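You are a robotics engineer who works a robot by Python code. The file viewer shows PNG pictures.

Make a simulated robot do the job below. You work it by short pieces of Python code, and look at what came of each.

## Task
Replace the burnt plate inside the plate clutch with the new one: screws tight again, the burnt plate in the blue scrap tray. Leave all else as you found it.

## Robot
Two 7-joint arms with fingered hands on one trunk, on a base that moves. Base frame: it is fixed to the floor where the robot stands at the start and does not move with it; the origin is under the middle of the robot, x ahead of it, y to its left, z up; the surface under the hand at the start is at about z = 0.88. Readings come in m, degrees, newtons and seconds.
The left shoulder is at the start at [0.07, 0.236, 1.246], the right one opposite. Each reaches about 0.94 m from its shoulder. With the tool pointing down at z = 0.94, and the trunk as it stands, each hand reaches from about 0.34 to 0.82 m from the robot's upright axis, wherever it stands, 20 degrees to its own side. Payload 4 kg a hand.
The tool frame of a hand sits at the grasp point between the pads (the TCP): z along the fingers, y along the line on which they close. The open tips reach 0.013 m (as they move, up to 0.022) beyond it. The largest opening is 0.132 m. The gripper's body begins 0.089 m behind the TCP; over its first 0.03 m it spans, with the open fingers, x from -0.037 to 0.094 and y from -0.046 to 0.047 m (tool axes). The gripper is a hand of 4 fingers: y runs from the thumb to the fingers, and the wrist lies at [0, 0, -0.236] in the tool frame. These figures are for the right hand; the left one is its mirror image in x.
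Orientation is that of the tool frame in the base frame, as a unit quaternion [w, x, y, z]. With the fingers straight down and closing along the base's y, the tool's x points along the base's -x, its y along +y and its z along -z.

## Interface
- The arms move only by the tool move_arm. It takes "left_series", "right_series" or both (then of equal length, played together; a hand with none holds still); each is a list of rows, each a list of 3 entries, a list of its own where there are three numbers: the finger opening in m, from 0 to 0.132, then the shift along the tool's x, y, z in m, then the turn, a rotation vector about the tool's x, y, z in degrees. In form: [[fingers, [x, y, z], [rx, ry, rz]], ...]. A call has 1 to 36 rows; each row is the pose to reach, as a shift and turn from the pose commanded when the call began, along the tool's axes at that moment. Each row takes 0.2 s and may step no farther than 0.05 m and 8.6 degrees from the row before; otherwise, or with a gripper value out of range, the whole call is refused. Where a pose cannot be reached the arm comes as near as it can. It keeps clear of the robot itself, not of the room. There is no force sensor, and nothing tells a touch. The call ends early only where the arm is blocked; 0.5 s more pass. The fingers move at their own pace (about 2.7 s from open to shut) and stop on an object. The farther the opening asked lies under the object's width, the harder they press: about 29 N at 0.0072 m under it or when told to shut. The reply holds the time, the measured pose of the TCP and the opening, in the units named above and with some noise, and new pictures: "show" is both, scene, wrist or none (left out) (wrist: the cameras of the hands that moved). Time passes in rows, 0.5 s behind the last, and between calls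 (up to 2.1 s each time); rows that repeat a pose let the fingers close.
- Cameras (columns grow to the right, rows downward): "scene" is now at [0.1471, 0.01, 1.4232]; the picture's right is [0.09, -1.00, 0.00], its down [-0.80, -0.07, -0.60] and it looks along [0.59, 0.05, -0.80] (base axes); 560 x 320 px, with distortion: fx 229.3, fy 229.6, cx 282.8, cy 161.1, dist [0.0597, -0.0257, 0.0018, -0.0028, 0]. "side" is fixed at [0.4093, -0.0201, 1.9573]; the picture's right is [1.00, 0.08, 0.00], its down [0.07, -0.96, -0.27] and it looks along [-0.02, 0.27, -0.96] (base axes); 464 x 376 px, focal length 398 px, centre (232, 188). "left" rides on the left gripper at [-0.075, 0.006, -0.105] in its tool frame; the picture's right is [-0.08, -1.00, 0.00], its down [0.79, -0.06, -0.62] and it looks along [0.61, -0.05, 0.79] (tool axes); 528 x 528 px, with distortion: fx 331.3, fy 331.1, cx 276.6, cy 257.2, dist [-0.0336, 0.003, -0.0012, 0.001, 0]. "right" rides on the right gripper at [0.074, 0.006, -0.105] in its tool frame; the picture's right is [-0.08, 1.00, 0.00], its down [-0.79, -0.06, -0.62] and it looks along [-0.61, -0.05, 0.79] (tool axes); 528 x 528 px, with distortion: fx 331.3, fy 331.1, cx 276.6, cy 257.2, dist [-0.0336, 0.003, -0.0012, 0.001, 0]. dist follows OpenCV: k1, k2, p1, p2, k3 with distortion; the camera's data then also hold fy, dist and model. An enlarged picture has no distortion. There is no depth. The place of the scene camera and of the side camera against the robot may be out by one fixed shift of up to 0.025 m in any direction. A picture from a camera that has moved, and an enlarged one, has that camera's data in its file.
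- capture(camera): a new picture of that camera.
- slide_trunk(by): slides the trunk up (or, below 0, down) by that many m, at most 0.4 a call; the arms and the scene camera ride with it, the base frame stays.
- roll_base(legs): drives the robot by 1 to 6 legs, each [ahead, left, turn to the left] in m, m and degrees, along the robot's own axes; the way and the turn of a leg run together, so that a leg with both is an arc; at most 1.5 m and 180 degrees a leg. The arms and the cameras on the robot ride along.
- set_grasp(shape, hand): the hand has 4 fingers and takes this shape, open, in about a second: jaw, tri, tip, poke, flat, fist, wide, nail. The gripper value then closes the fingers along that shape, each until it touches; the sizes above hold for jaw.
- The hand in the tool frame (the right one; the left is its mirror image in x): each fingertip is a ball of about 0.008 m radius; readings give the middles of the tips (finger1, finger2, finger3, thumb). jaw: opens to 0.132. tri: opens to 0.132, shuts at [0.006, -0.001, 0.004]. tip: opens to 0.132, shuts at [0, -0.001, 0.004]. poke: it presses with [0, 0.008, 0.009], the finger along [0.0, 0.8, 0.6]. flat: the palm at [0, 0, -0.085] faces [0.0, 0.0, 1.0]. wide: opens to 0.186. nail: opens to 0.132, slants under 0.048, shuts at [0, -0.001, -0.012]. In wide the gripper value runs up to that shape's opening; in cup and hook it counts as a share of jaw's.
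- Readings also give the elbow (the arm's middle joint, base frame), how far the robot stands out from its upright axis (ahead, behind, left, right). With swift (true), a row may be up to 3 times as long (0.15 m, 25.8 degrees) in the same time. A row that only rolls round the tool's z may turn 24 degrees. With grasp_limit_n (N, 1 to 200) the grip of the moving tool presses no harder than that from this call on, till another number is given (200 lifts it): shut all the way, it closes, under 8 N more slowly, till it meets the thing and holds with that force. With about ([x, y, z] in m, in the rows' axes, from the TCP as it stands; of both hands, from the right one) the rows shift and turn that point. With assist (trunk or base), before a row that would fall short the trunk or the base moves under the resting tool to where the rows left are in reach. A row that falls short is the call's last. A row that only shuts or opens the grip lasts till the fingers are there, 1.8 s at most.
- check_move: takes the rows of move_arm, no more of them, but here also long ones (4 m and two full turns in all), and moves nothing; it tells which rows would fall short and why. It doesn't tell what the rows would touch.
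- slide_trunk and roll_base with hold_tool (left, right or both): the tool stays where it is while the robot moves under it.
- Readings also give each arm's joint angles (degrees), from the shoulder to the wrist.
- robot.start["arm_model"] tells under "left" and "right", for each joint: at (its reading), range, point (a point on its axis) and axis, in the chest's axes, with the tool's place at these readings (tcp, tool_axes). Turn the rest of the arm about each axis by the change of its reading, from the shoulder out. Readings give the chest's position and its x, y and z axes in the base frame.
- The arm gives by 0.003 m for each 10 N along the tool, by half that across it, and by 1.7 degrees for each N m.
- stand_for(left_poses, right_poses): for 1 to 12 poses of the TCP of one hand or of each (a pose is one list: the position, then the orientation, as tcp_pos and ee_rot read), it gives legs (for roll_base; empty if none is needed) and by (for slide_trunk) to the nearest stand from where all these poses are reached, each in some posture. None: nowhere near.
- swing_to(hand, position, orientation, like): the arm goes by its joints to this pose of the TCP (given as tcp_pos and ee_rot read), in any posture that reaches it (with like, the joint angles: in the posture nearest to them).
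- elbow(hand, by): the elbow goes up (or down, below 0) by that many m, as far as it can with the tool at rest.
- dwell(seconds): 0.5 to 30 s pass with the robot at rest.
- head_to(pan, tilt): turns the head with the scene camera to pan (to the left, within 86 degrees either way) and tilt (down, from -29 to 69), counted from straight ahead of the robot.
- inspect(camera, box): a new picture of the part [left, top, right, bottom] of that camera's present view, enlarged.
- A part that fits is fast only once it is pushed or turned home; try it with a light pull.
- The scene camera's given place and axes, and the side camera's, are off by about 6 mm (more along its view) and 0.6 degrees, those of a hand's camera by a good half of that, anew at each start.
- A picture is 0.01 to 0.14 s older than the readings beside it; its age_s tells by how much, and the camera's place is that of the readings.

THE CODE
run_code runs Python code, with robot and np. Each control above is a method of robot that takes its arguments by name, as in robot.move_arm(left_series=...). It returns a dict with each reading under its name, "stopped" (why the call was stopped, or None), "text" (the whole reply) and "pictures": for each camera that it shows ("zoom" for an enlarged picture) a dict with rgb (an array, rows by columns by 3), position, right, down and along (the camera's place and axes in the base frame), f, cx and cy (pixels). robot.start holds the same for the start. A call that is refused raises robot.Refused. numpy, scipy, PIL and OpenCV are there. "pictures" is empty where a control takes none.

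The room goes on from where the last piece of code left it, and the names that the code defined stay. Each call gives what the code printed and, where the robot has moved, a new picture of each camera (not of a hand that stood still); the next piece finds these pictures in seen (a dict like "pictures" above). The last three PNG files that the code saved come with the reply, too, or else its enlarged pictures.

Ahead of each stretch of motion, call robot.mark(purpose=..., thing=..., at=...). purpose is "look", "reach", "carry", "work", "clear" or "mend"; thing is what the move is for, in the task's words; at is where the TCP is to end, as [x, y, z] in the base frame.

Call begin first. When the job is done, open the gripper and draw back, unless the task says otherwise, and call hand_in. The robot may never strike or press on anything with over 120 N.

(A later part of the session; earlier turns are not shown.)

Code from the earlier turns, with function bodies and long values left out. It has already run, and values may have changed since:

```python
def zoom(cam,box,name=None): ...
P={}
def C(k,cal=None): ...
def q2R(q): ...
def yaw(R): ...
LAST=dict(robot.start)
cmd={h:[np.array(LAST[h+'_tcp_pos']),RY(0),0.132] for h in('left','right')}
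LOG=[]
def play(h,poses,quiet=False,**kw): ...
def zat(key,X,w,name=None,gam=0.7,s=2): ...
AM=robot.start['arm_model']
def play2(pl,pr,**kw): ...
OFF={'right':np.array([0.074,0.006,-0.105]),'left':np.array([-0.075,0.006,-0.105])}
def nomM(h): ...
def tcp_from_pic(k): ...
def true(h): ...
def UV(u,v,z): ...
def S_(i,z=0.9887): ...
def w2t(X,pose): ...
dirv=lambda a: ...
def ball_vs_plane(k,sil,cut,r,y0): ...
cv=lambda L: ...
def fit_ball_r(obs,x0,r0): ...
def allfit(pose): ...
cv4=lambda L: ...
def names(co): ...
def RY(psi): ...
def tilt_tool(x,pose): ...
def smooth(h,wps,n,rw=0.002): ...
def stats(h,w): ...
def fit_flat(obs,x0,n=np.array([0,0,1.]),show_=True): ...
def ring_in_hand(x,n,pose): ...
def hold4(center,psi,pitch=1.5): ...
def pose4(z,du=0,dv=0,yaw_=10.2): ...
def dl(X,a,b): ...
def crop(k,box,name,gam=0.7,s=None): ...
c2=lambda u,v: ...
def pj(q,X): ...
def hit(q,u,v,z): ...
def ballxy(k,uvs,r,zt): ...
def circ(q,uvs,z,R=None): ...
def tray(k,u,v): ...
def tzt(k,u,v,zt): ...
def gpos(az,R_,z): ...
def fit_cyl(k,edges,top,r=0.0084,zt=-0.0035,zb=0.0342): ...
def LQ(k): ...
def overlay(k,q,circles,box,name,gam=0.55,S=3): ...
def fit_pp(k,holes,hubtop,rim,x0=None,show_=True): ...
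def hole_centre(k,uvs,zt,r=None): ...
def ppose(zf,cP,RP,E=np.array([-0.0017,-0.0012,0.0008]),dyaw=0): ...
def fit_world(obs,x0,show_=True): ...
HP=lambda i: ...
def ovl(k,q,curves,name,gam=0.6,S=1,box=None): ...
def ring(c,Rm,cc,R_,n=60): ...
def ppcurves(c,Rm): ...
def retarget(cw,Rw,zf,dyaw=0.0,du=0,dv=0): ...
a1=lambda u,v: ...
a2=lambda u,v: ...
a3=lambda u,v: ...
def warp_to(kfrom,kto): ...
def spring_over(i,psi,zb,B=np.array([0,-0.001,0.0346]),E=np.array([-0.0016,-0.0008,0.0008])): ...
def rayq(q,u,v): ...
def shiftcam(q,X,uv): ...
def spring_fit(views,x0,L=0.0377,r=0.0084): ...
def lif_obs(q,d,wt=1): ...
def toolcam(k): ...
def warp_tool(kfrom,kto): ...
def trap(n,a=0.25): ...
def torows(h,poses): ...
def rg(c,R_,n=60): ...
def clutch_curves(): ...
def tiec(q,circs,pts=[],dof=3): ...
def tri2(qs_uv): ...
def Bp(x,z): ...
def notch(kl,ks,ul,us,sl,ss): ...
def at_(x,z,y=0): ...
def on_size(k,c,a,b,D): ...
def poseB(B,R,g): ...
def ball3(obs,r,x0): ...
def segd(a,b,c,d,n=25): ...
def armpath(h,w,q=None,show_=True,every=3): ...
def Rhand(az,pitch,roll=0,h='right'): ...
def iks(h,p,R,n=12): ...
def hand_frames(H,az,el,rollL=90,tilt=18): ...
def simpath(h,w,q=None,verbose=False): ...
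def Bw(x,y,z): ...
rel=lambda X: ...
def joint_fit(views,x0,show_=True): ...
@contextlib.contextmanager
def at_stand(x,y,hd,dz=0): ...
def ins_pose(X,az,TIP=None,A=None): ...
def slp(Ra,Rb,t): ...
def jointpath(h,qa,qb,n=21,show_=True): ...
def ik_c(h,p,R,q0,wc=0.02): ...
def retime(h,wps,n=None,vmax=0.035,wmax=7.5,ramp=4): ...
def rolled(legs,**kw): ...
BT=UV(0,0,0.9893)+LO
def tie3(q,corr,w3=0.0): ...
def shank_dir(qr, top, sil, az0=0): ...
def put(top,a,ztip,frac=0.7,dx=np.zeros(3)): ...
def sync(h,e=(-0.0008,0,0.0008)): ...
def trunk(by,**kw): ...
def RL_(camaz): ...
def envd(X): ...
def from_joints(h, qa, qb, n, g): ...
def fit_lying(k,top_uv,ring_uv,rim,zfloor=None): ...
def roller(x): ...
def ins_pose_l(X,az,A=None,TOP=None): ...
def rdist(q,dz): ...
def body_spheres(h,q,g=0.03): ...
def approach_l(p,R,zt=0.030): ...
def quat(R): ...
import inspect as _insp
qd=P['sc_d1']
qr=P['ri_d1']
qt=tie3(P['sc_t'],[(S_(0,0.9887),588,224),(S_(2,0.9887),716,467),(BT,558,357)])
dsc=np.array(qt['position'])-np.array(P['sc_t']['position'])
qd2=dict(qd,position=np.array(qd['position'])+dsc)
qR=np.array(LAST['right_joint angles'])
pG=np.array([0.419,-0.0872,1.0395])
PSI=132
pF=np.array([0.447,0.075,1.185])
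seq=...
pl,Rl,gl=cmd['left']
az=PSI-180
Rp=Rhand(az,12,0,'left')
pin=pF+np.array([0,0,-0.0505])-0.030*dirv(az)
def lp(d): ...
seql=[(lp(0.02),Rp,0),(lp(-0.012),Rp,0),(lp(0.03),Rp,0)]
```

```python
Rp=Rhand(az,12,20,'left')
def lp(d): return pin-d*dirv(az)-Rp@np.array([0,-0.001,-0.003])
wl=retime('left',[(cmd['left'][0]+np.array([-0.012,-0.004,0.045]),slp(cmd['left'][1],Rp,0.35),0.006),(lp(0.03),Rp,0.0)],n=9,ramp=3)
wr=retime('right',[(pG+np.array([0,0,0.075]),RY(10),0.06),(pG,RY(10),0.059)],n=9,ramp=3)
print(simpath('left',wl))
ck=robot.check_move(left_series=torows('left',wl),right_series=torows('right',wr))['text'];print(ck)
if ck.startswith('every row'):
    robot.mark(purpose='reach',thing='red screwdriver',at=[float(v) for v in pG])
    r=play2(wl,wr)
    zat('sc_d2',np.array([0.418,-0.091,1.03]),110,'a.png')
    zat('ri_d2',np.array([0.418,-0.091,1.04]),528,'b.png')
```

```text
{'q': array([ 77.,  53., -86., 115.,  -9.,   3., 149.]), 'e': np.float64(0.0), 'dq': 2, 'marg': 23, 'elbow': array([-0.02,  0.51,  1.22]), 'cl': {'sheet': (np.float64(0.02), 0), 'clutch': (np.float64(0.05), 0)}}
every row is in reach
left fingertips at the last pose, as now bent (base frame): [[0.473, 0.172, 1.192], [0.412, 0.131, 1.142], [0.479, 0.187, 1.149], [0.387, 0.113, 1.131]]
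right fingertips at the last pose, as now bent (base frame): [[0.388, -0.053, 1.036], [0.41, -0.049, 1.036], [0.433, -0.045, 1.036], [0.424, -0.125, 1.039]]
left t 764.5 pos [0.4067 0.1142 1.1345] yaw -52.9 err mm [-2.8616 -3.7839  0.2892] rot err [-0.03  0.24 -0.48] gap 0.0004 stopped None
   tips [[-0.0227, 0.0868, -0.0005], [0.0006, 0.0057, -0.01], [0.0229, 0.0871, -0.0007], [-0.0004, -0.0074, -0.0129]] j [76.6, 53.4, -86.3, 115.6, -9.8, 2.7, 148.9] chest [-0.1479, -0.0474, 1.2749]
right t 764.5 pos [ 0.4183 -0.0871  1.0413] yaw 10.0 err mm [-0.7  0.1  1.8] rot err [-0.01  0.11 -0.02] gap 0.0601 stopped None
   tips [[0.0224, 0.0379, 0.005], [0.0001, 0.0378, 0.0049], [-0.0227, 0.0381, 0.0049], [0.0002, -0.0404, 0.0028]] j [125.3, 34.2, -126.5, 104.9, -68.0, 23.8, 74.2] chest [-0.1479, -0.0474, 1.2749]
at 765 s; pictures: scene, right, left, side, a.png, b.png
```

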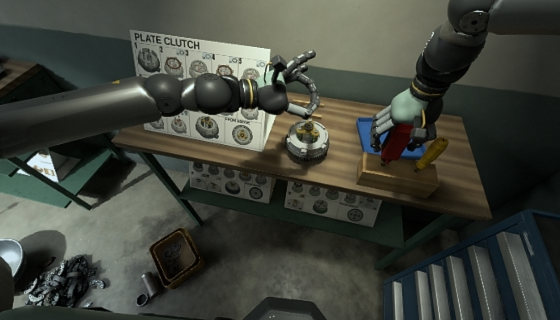

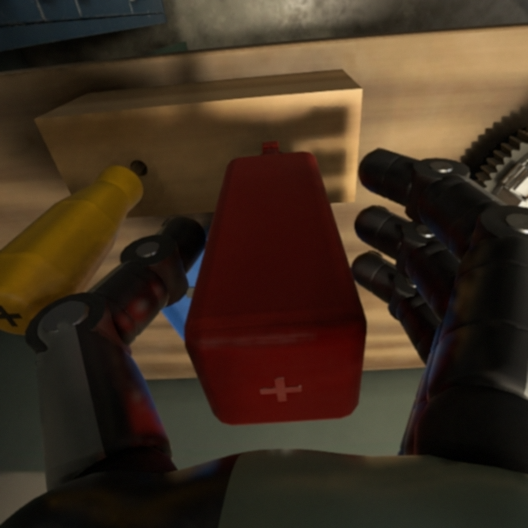

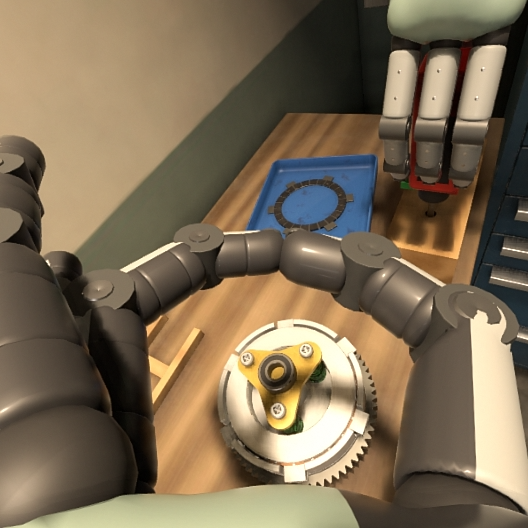

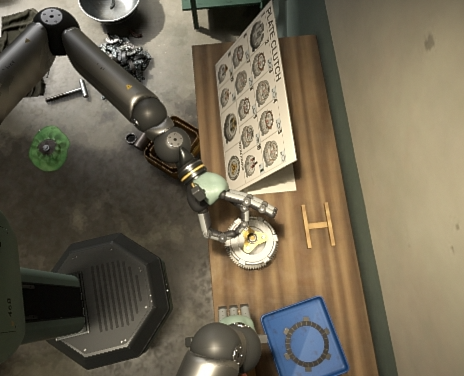

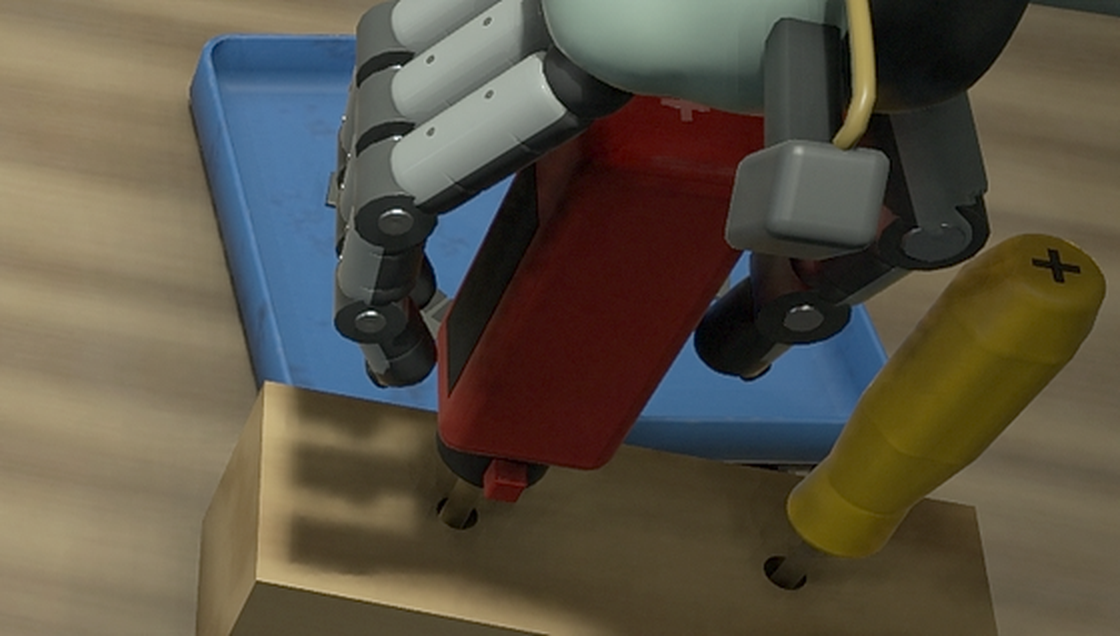

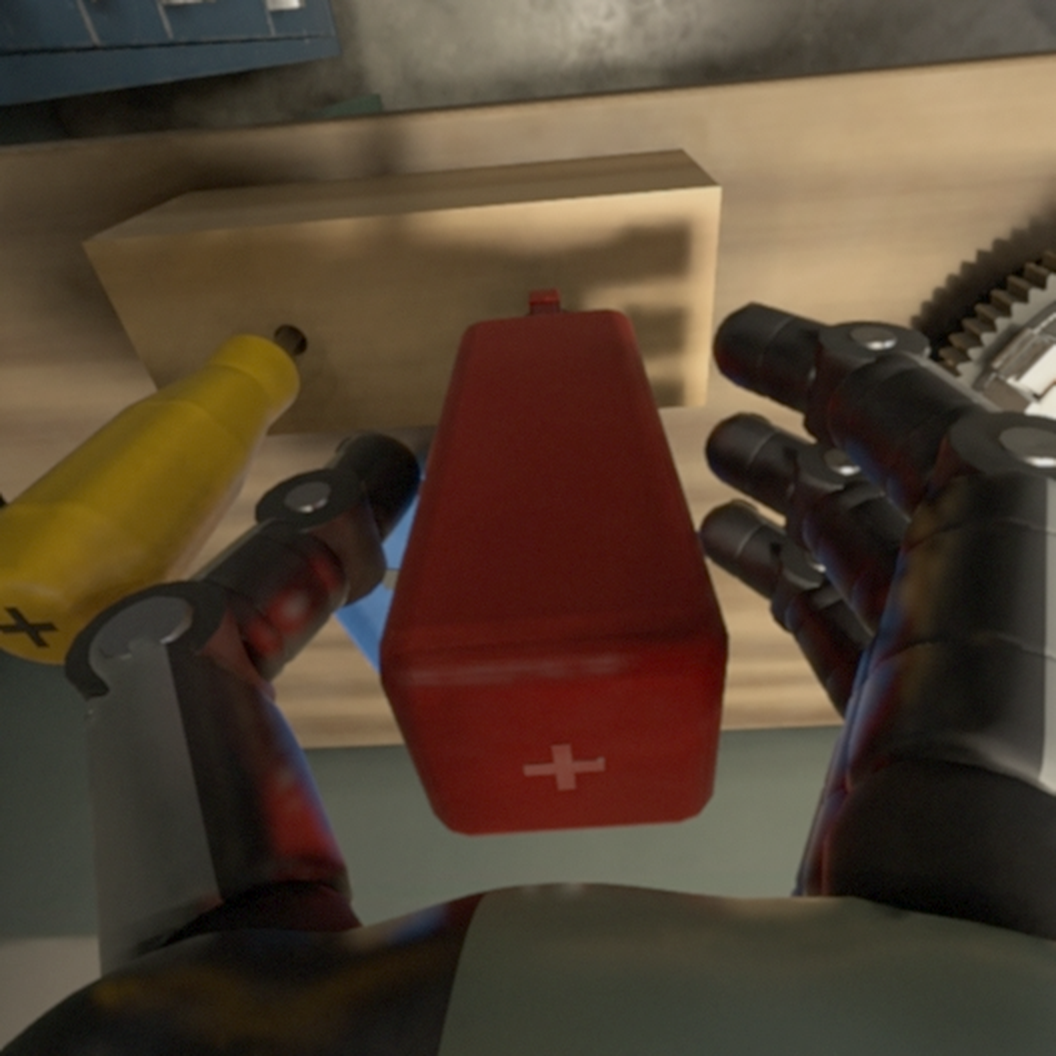

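```python
qr=P['ri_d2']; pt,Rt=tcp_from_pic('ri_d2')
X,res=tri2([(P['ri_d1'],546,471),(qr,565,767)]); print(X,res,Rt.T@(X-pt)*1000)
X2=hit(qr,565,767,1.1025); print(Rt.T@(X2-pt)*1000, pt)
print([k for k in P if k.startswith('ri')][:20])
```

```text
[ 0.416  -0.0866  1.1035] [array([-4.2,  0.1]), array([ 7. , -0.2])] [  0.8051   2.2302 -62.6922]
[ -0.9363   1.2578 -61.6763] [ 0.4169 -0.0887  1.0408]
['ri_np', 'ri_bl', 'ri_d1', 'ri_d2', 'ri_d3', 'ri_d4', 'ri_d5', 'ri_e1', 'ri_e7', 'ri_e8', 'ri_tmp', 'ri_f3', 'ri_f4', 'ri_g1', 'ri_g2', 'ri_m1', 'ri_n1', 'ri_n3', 'ri_n4', 'ri_o3']
at 765 s; pictures: none, as the robot has not moved
```

```python
robot.mark(purpose='reach',thing='red screwdriver',at=[float(v) for v in pG])
r=play('right',[(pG,RY(10),0.0)]*2,grasp_limit_n=200)
if r['right_finger_gap']>0.03 and not r['stopped']:
    w=retime('right',[(pG+[0,0,0.04],RY(10),0),(pG+[0,0,0.078],RY(10),0),(np.array([0.424,-0.06,1.16]),RY(28),0),(np.array([0.445,0.02,1.183]),RY(88),0),(pF,RY(PSI),0)],vmax=0.025,wmax=8.0,ramp=3)
    print(len(w),[((p-pG)*1000).round(0).tolist() for p,_,_ in w[:9]])
    ck=robot.check_move(right_series=torows('right',w))['text'];print(ck)
    if ck.startswith('every row'):
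        robot.mark(purpose='carry',thing='red screwdriver',at=[float(v) for v in pF])
        r=play('right',w)
        zat('sc_p1',pin,90,'a.png'); zat('le_p1',pin,260,'b.png'); zat('ri_p1',pF+[0,0,-0.05],400,'c.png')
```

```text
right t 766.4 pos [ 0.4182 -0.087   1.0411] yaw 10.0 err mm [-0.8  0.2  1.6] rot err [-0.01  0.11 -0.02] gap 0.0368 stopped None
   tips [[0.0228, 0.0218, 0.0041], [-0.0001, 0.0253, 0.0047], [-0.0233, 0.0225, 0.0056], [-0.0003, -0.0309, 0.003]] j [125.3, 34.2, -126.6, 105.0, -68.0, 23.8, 74.2] chest [-0.1479, -0.0474, 1.2749]
22 [[0.0, 0.0, 2.0], [0.0, 0.0, 14.0], [0.0, 0.0, 36.0], [0.0, 0.0, 60.0], [0.0, 1.0, 84.0], [2.0, 11.0, 105.0], [5.0, 26.0, 120.0], [7.0, 36.0, 125.0], [10.0, 46.0, 130.0]]
every row is in reach
right fingertips at the last pose, as now bent (base frame): [[0.444, 0.045, 1.181], [0.426, 0.06, 1.181], [0.413, 0.078, 1.181], [0.467, 0.097, 1.183]]
right t 771.2 pos [0.4457 0.0773 1.1858] yaw 131.7 err mm [-1.3  2.3  0.8] rot err [-0.52  0.23 -0.26] gap 0.0352 stopped None
   tips [[0.023, 0.0209, 0.0048], [-0.0001, 0.0246, 0.0049], [-0.024, 0.0213, 0.0053], [-0.0011, -0.0289, 0.0027]] j [135.8, 0.1, -135.9, 71.0, -64.3, 57.1, -48.8] chest [-0.1487, -0.0475, 1.2769]
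at 771 s; pictures: scene, right, side, a.png, b.png, c.png
```

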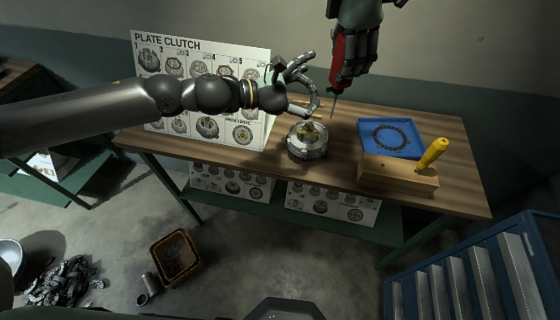

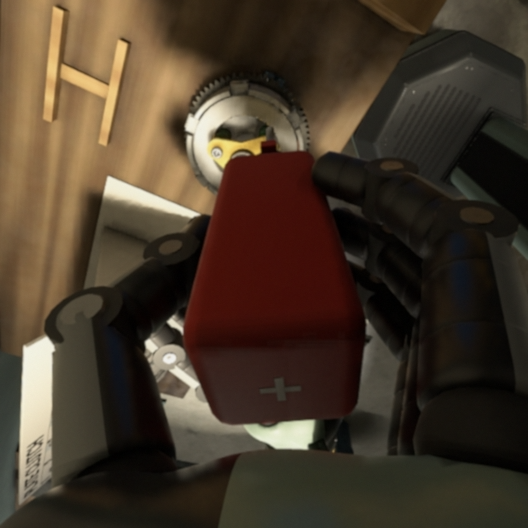

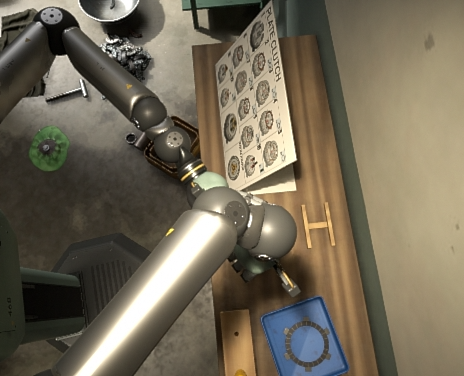

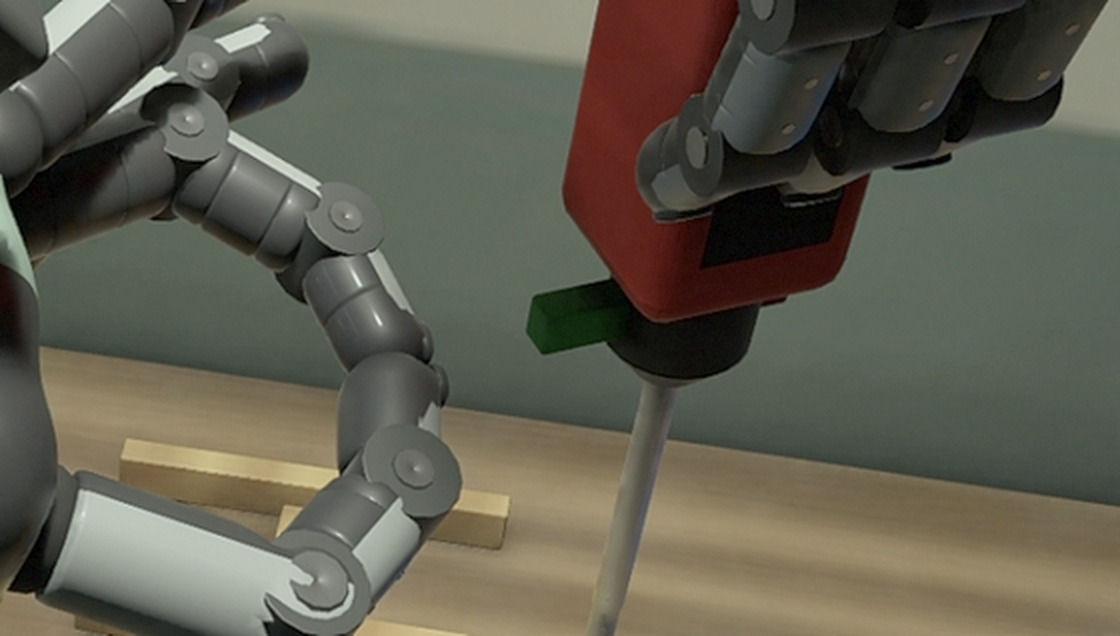

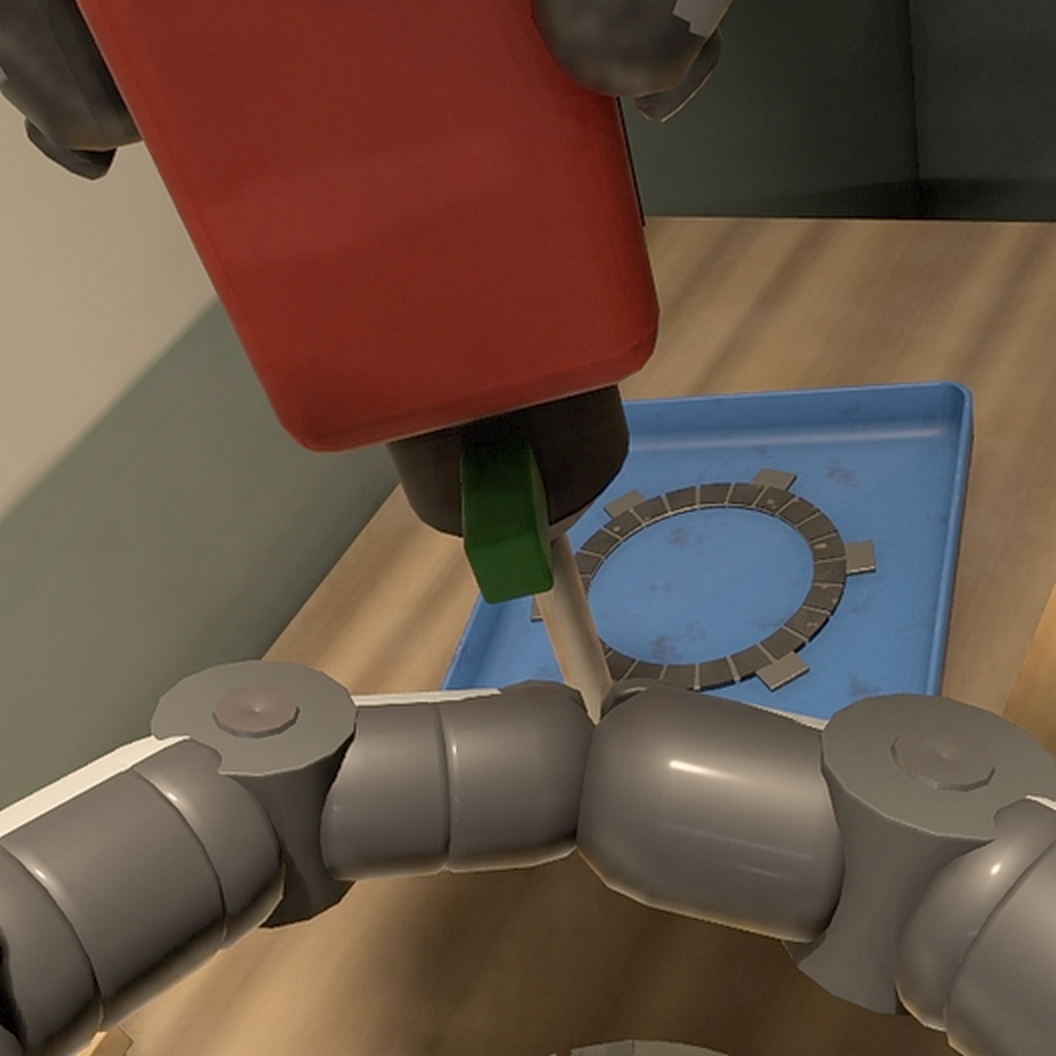

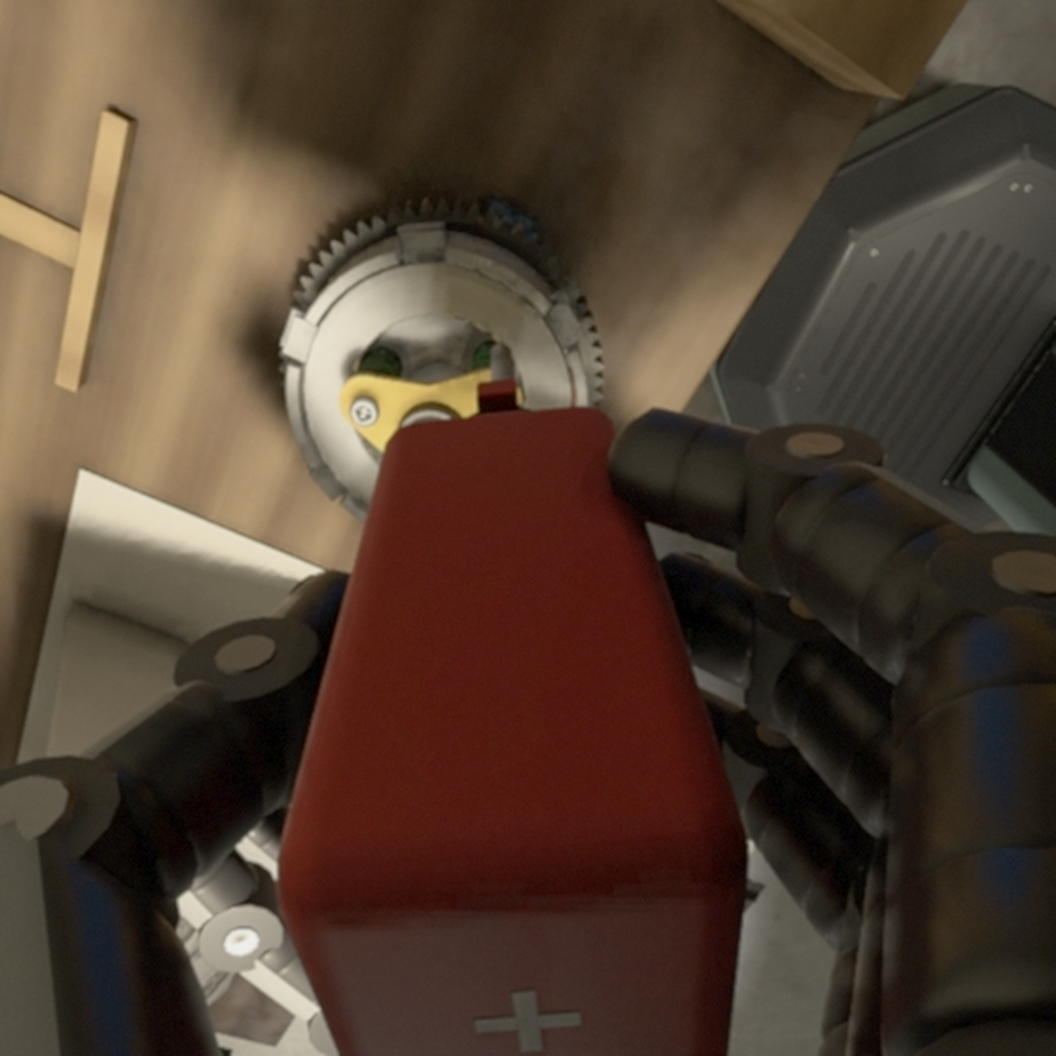

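```python
zat('sc_t',UV(0,0,1.005),60,'a.png'); zat('le_t',UV(0,0,0.99),170,'b.png'); zat('ri_t',pF+[0,0,-0.15],90,'c.png')
qsc=dict(P['sc_p1'],position=np.array(P['sc_p1']['position'])+dsc)
X,res=tri2([(qsc,537,323),(P['le_p1'],512,563)]); print(X,res)
pl_,Rl_=tcp_from_pic('le_p1'); pr_,Rr_=tcp_from_pic('ri_p1')
print('left true',pl_,'in left tool',Rl_.T@(X-pl_)*1000,'in right tool',Rr_.T@(X-pr_)*1000)
F=pl_+Rl_@np.array([0,-0.001,-0.003]); d=X-F; print('along',d@dirv(az)*1000,'side',d@dirv(az+90)*1000,'up',d[2]*1000)
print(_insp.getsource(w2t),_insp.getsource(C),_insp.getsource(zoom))
```

```text
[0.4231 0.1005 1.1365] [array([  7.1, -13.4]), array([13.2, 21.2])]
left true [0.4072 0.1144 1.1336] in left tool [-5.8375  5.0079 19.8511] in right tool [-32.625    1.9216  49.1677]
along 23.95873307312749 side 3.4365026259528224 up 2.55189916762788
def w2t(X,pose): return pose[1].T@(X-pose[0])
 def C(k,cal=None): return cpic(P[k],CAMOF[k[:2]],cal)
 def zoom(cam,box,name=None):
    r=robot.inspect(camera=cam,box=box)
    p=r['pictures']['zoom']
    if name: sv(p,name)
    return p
at 771 s; pictures: a.png, b.png, c.png
```

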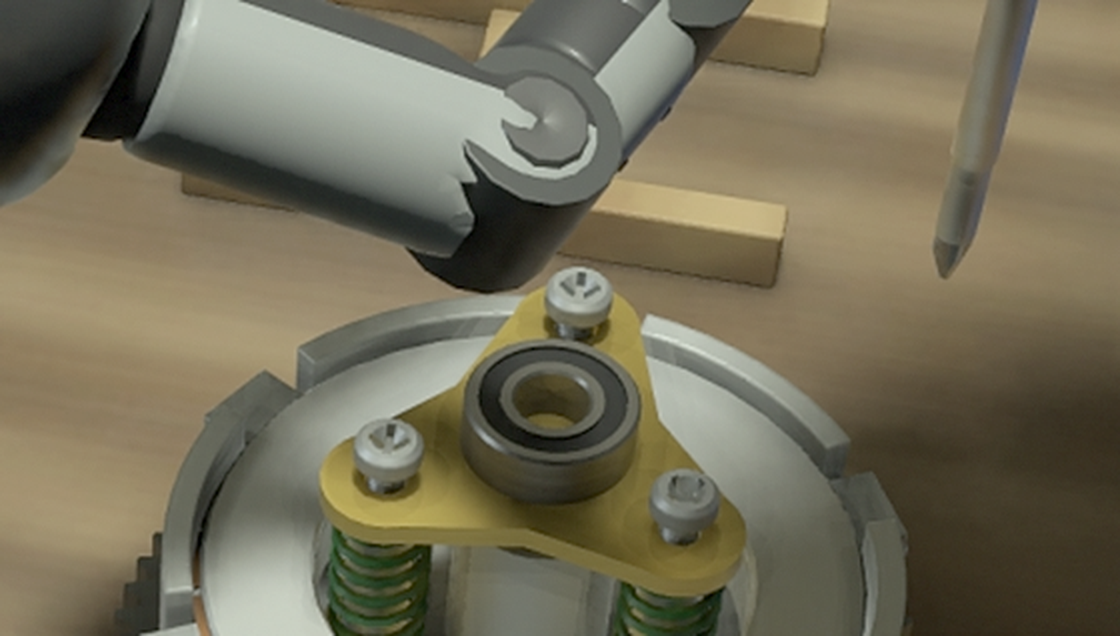

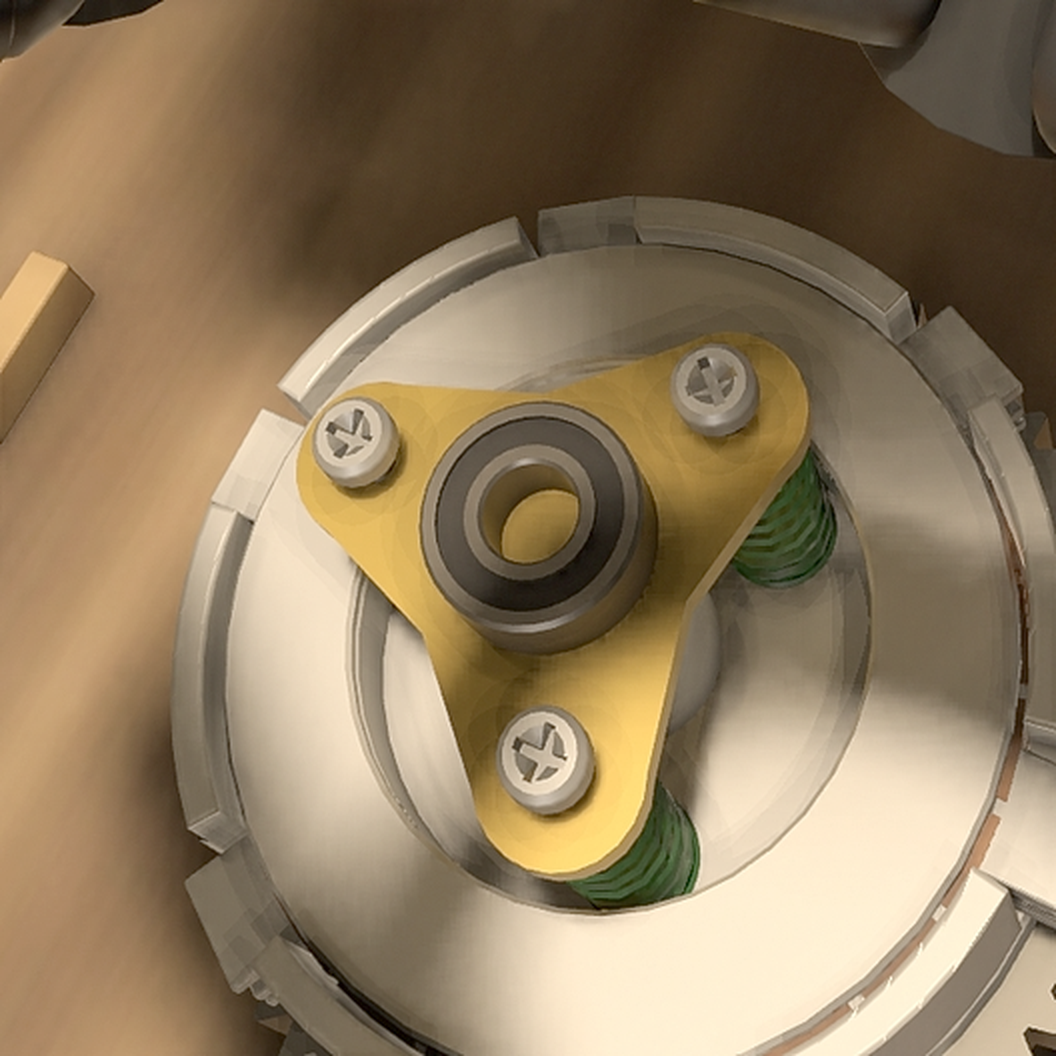

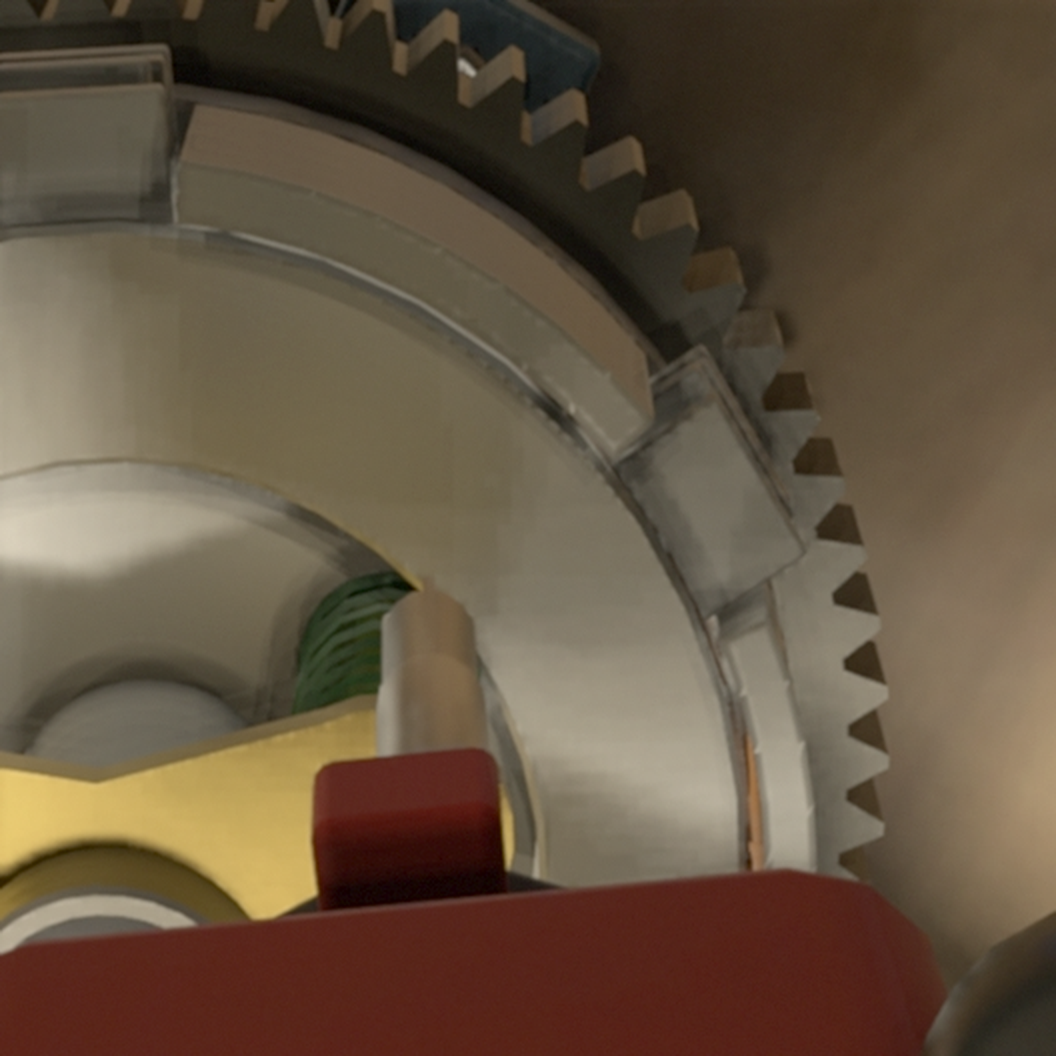

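```python
ZP=0.9887
qc=tie3(P['sc_t'],[(S_(0,ZP),580,286),(S_(1,ZP),388,438),(S_(2,ZP),686,489),(BT,552,398)])
ql=tie3(P['le_t'],[(S_(0,ZP),351,436),(S_(1,ZP),542,753),(S_(2,ZP),710,383),(BT,531,513)])
def like(q,k0,k1): return dict(P[k1],position=np.array(P[k1]['position'])+np.array(q['position'])-np.array(P[k0]['position']))
qc1=like(qc,'sc_t','sc_p1'); ql1=like(ql,'le_t','le_p1')
X,res=tri2([(qc1,537,323),(ql1,512,563)]); print(X,res)
o,d=rayq(ql1,588,775); d/=np.linalg.norm(d); B=o+d*np.linalg.norm(np.array([0,-0.001,-0.0115])-OFF['left'])
print('ball mid',B,pj(qc1,B))
F=B+Rl_@np.array([0,0,0.0085]); d=X-F; print('along',d@dirv(az)*1000,'side',d@dirv(az+90)*1000,'up',d[2]*1000)
# driver tip: scene ray and right hand camera
T1,res=tri2([(qc,944,277),(P['ri_t'],428,580)]); print(T1,res,Rr_.T@(T1-pr_)*1000)
```

```text
tie3 mm [-13.75   2.25 -12.24] [-1.2 -0.3 -0.3 -0.6  0.4 -0.9  1.1  1.8 -0. ]
tie3 mm [-0.69  3.51  4.03] [ 0.3 -0.3 -2.1 -0.1  1.2  1.1  0.8 -0.6  0. ]
[0.4254 0.1017 1.1329] [array([ 2.8, -5.3]), array([5.2, 8.4])]
ball mid [0.4012 0.1205 1.1328] [401.4598 367.4495]
along 21.930481954461314 side 5.438107117594303 up 1.8870927642331559
[0.4483 0.0814 1.0286] [array([0.5, 0.2]), array([-0.5,  0.9])] [ -1.9518  -4.9004 157.0843]
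at 771 s; pictures: none, as the robot has not moved
```

```python
pc,Rc,g=cmd['left']; u_=dirv(az); s_=dirv(az+90); up=np.array([0,0,1.])
base=pc+0.0045*s_+0.0012*up
w=[(pc+(base-pc)*0.45+0.004*u_,Rc,0),(pc+(base-pc)*0.9+0.011*u_,Rc,0)]+[(base+t*u_,Rc,0) for t in (0.018,0.023,0.027,0.0305,0.033)]
ck=robot.check_move(left_series=torows('left',w))['text'];print(ck)
if ck.startswith('every row'):
    robot.mark(purpose='work',thing="screwdriver's direction pin",at=[float(v) for v in w[-1][0]])
    r=play('left',w)
    zat('sc_p2',pin+0.02*u_,90,'a.png'); zat('le_p2',pin,260,'b.png'); zat('ri_t2',pF+[0,0,-0.15],90,'c.png')
```

```text
every row is in reach
left fingertips at the last pose, as now bent (base frame): [[0.495, 0.135, 1.186], [0.43, 0.103, 1.14], [0.5, 0.152, 1.144], [0.419, 0.097, 1.136]]
left t 773.3 pos [0.4338 0.0934 1.136 ] yaw -53.1 err mm [-1.1871 -3.0712  0.5892] rot err [-0.    0.28 -0.7 ] gap 0.0004 stopped None
   tips [[-0.0227, 0.0868, -0.0005], [0.0006, 0.0057, -0.01], [0.0229, 0.0871, -0.0007], [-0.0004, -0.0074, -0.0129]] j [76.7, 47.6, -85.6, 111.2, -10.6, 1.3, 149.1] chest [-0.1485, -0.0476, 1.2769]
at 773 s; pictures: scene, left, side, a.png, b.png, c.png
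```

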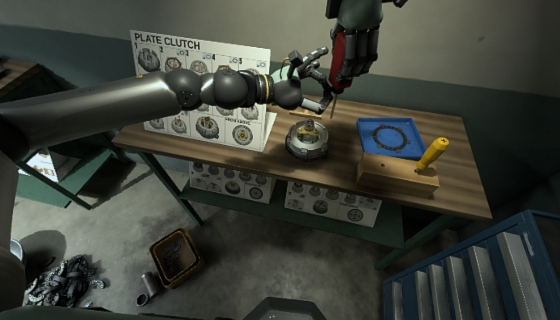

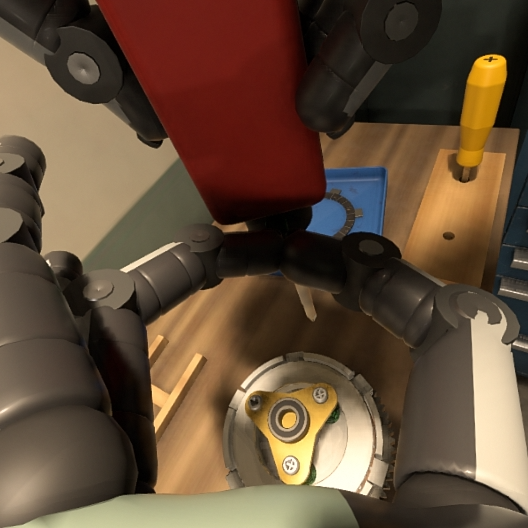

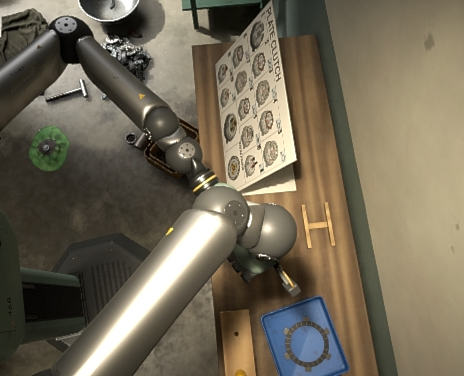

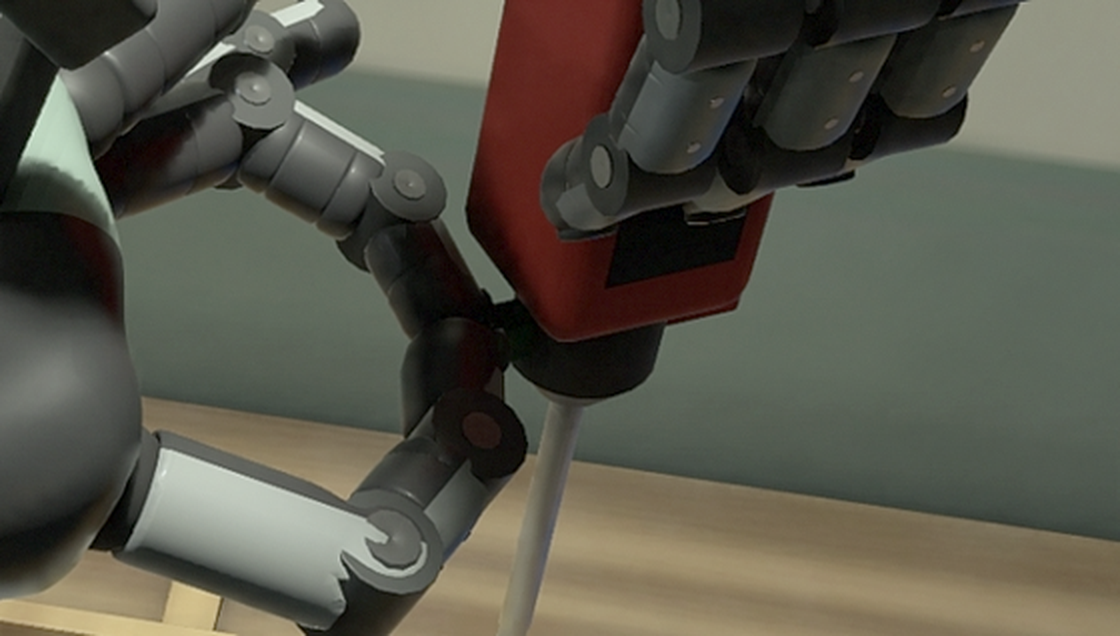

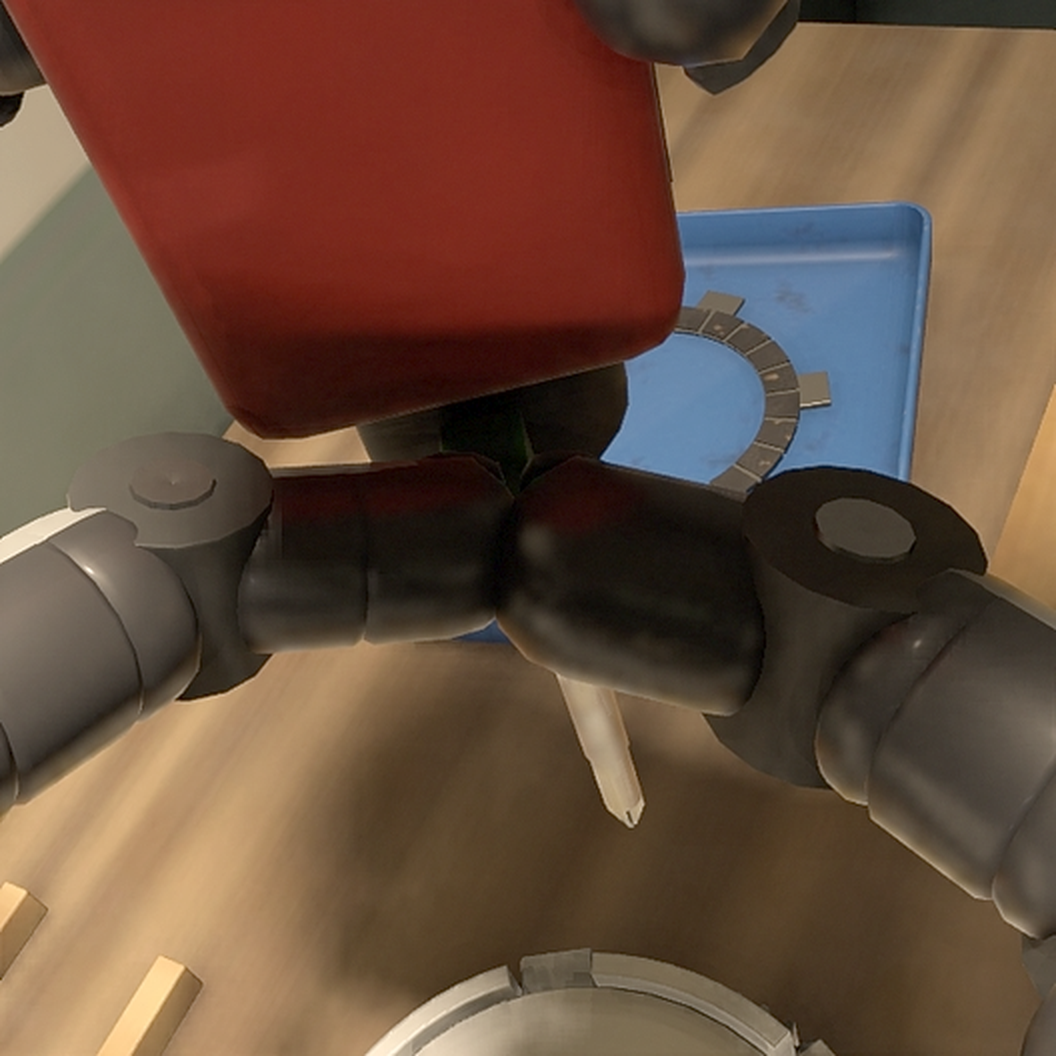

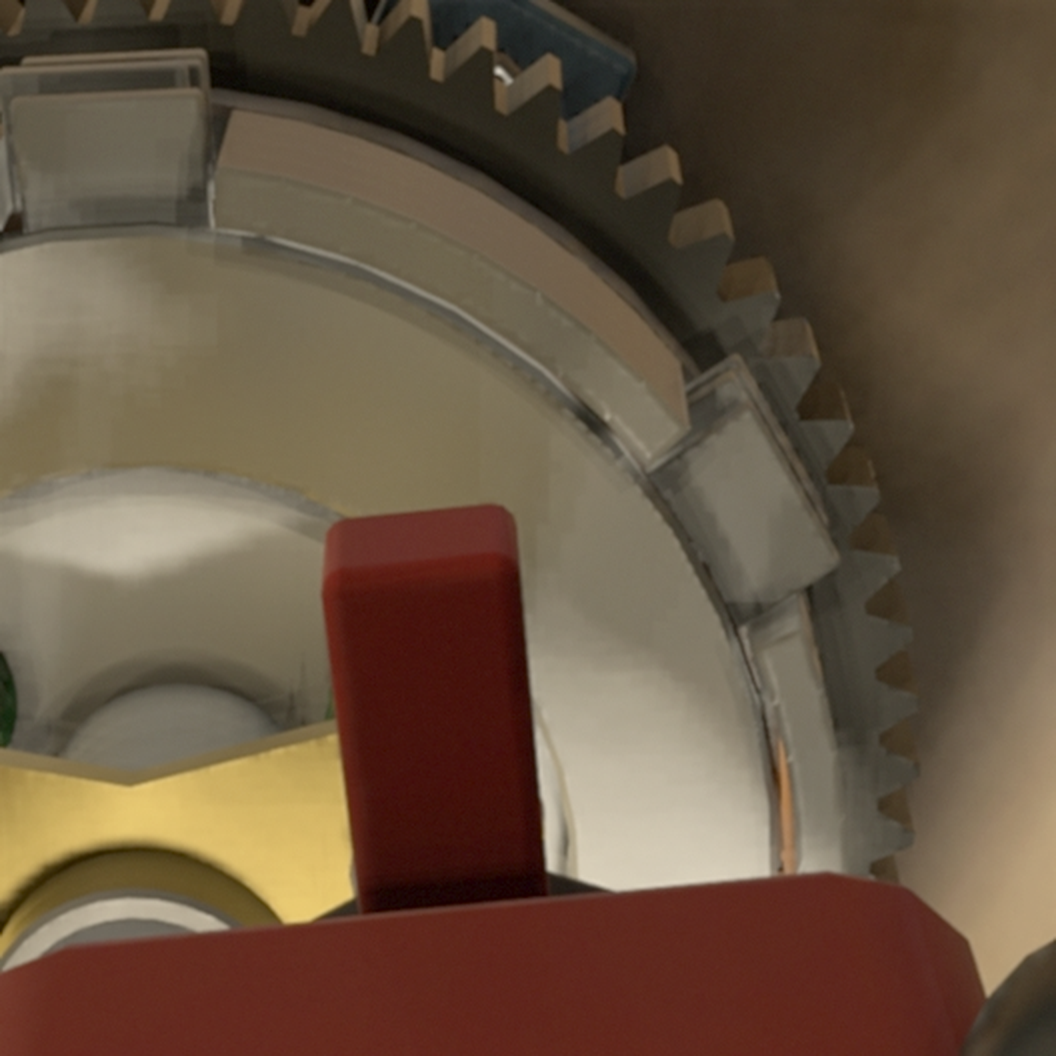

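```python
def lview(p,R,X):
    c=p+R@OFF['left']; M=R@nomM('left'); v=M.T@(X-c); return (276.6+331.3*v[0]/v[2],257.2+331.1*v[1]/v[2],np.linalg.norm(v))
for pv in ([0.345,0.195,1.05],[0.34,0.20,1.04],[0.335,0.205,1.04],[0.33,0.195,1.04]):
    pv=np.array(pv)
    print(pv,[np.round(lview(pv,Rp,S_(i,0.989)),2).tolist() for i in range(3)])
    wl=retime('left',[(cmd['left'][0]-0.03*u_,Rp,0),(pv,Rp,0)],n=10,ramp=3); print(simpath('left',wl))
# tip in the world now
ql2=P['le_p2']; zat('le_t2',UV(0,0,0.99),220,'a.png'); zat('sc_t2',UV(0,-0.02,1.01),60,'b.png')
```

```text
[0.345 0.195 1.05 ] [[222.38, 194.75, 0.27], [248.75, 224.6, 0.23], [279.2, 181.33, 0.26]]
{'q': array([ 66.,  66., -91., 116.,  -1.,  14., 137.]), 'e': np.float64(0.0), 'dq': 4, 'marg': 28, 'elbow': array([-0.11,  0.53,  1.21]), 'cl': {'sheet': (np.float64(0.045), 9)}}
[0.34 0.2  1.04] [[217.49, 179.5, 0.27], [243.54, 207.7, 0.23], [274.78, 165.4, 0.26]]
{'q': array([ 65.,  67., -91., 115.,  -0.,  15., 136.]), 'e': np.float64(0.0), 'dq': 4, 'marg': 29, 'elbow': array([-0.11,  0.53,  1.21]), 'cl': {'sheet': (np.float64(0.044), 9)}}
[0.335 0.205 1.04 ] [[217.58, 174.22, 0.28], [243.13, 201.19, 0.24], [273.84, 160.2, 0.27]]
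{'q': array([ 65.,  68., -92., 116.,  -0.,  16., 136.]), 'e': np.float64(0.0), 'dq': 4, 'marg': 28, 'elbow': array([-0.12,  0.54,  1.21]), 'cl': {'sheet': (np.float64(0.047), 9)}}
[0.33  0.195 1.04 ] [[205.05, 180.6, 0.28], [229.08, 208.5, 0.24], [261.09, 166.74, 0.26]]
{'q': array([ 65.,  68., -92., 117.,   0.,  14., 136.]), 'e': np.float64(0.0), 'dq': 4, 'marg': 27, 'elbow': array([-0.12,  0.54,  1.21]), 'cl': {'sheet': (np.float64(0.053), 9)}}
at 773 s; pictures: a.png, b.png
```

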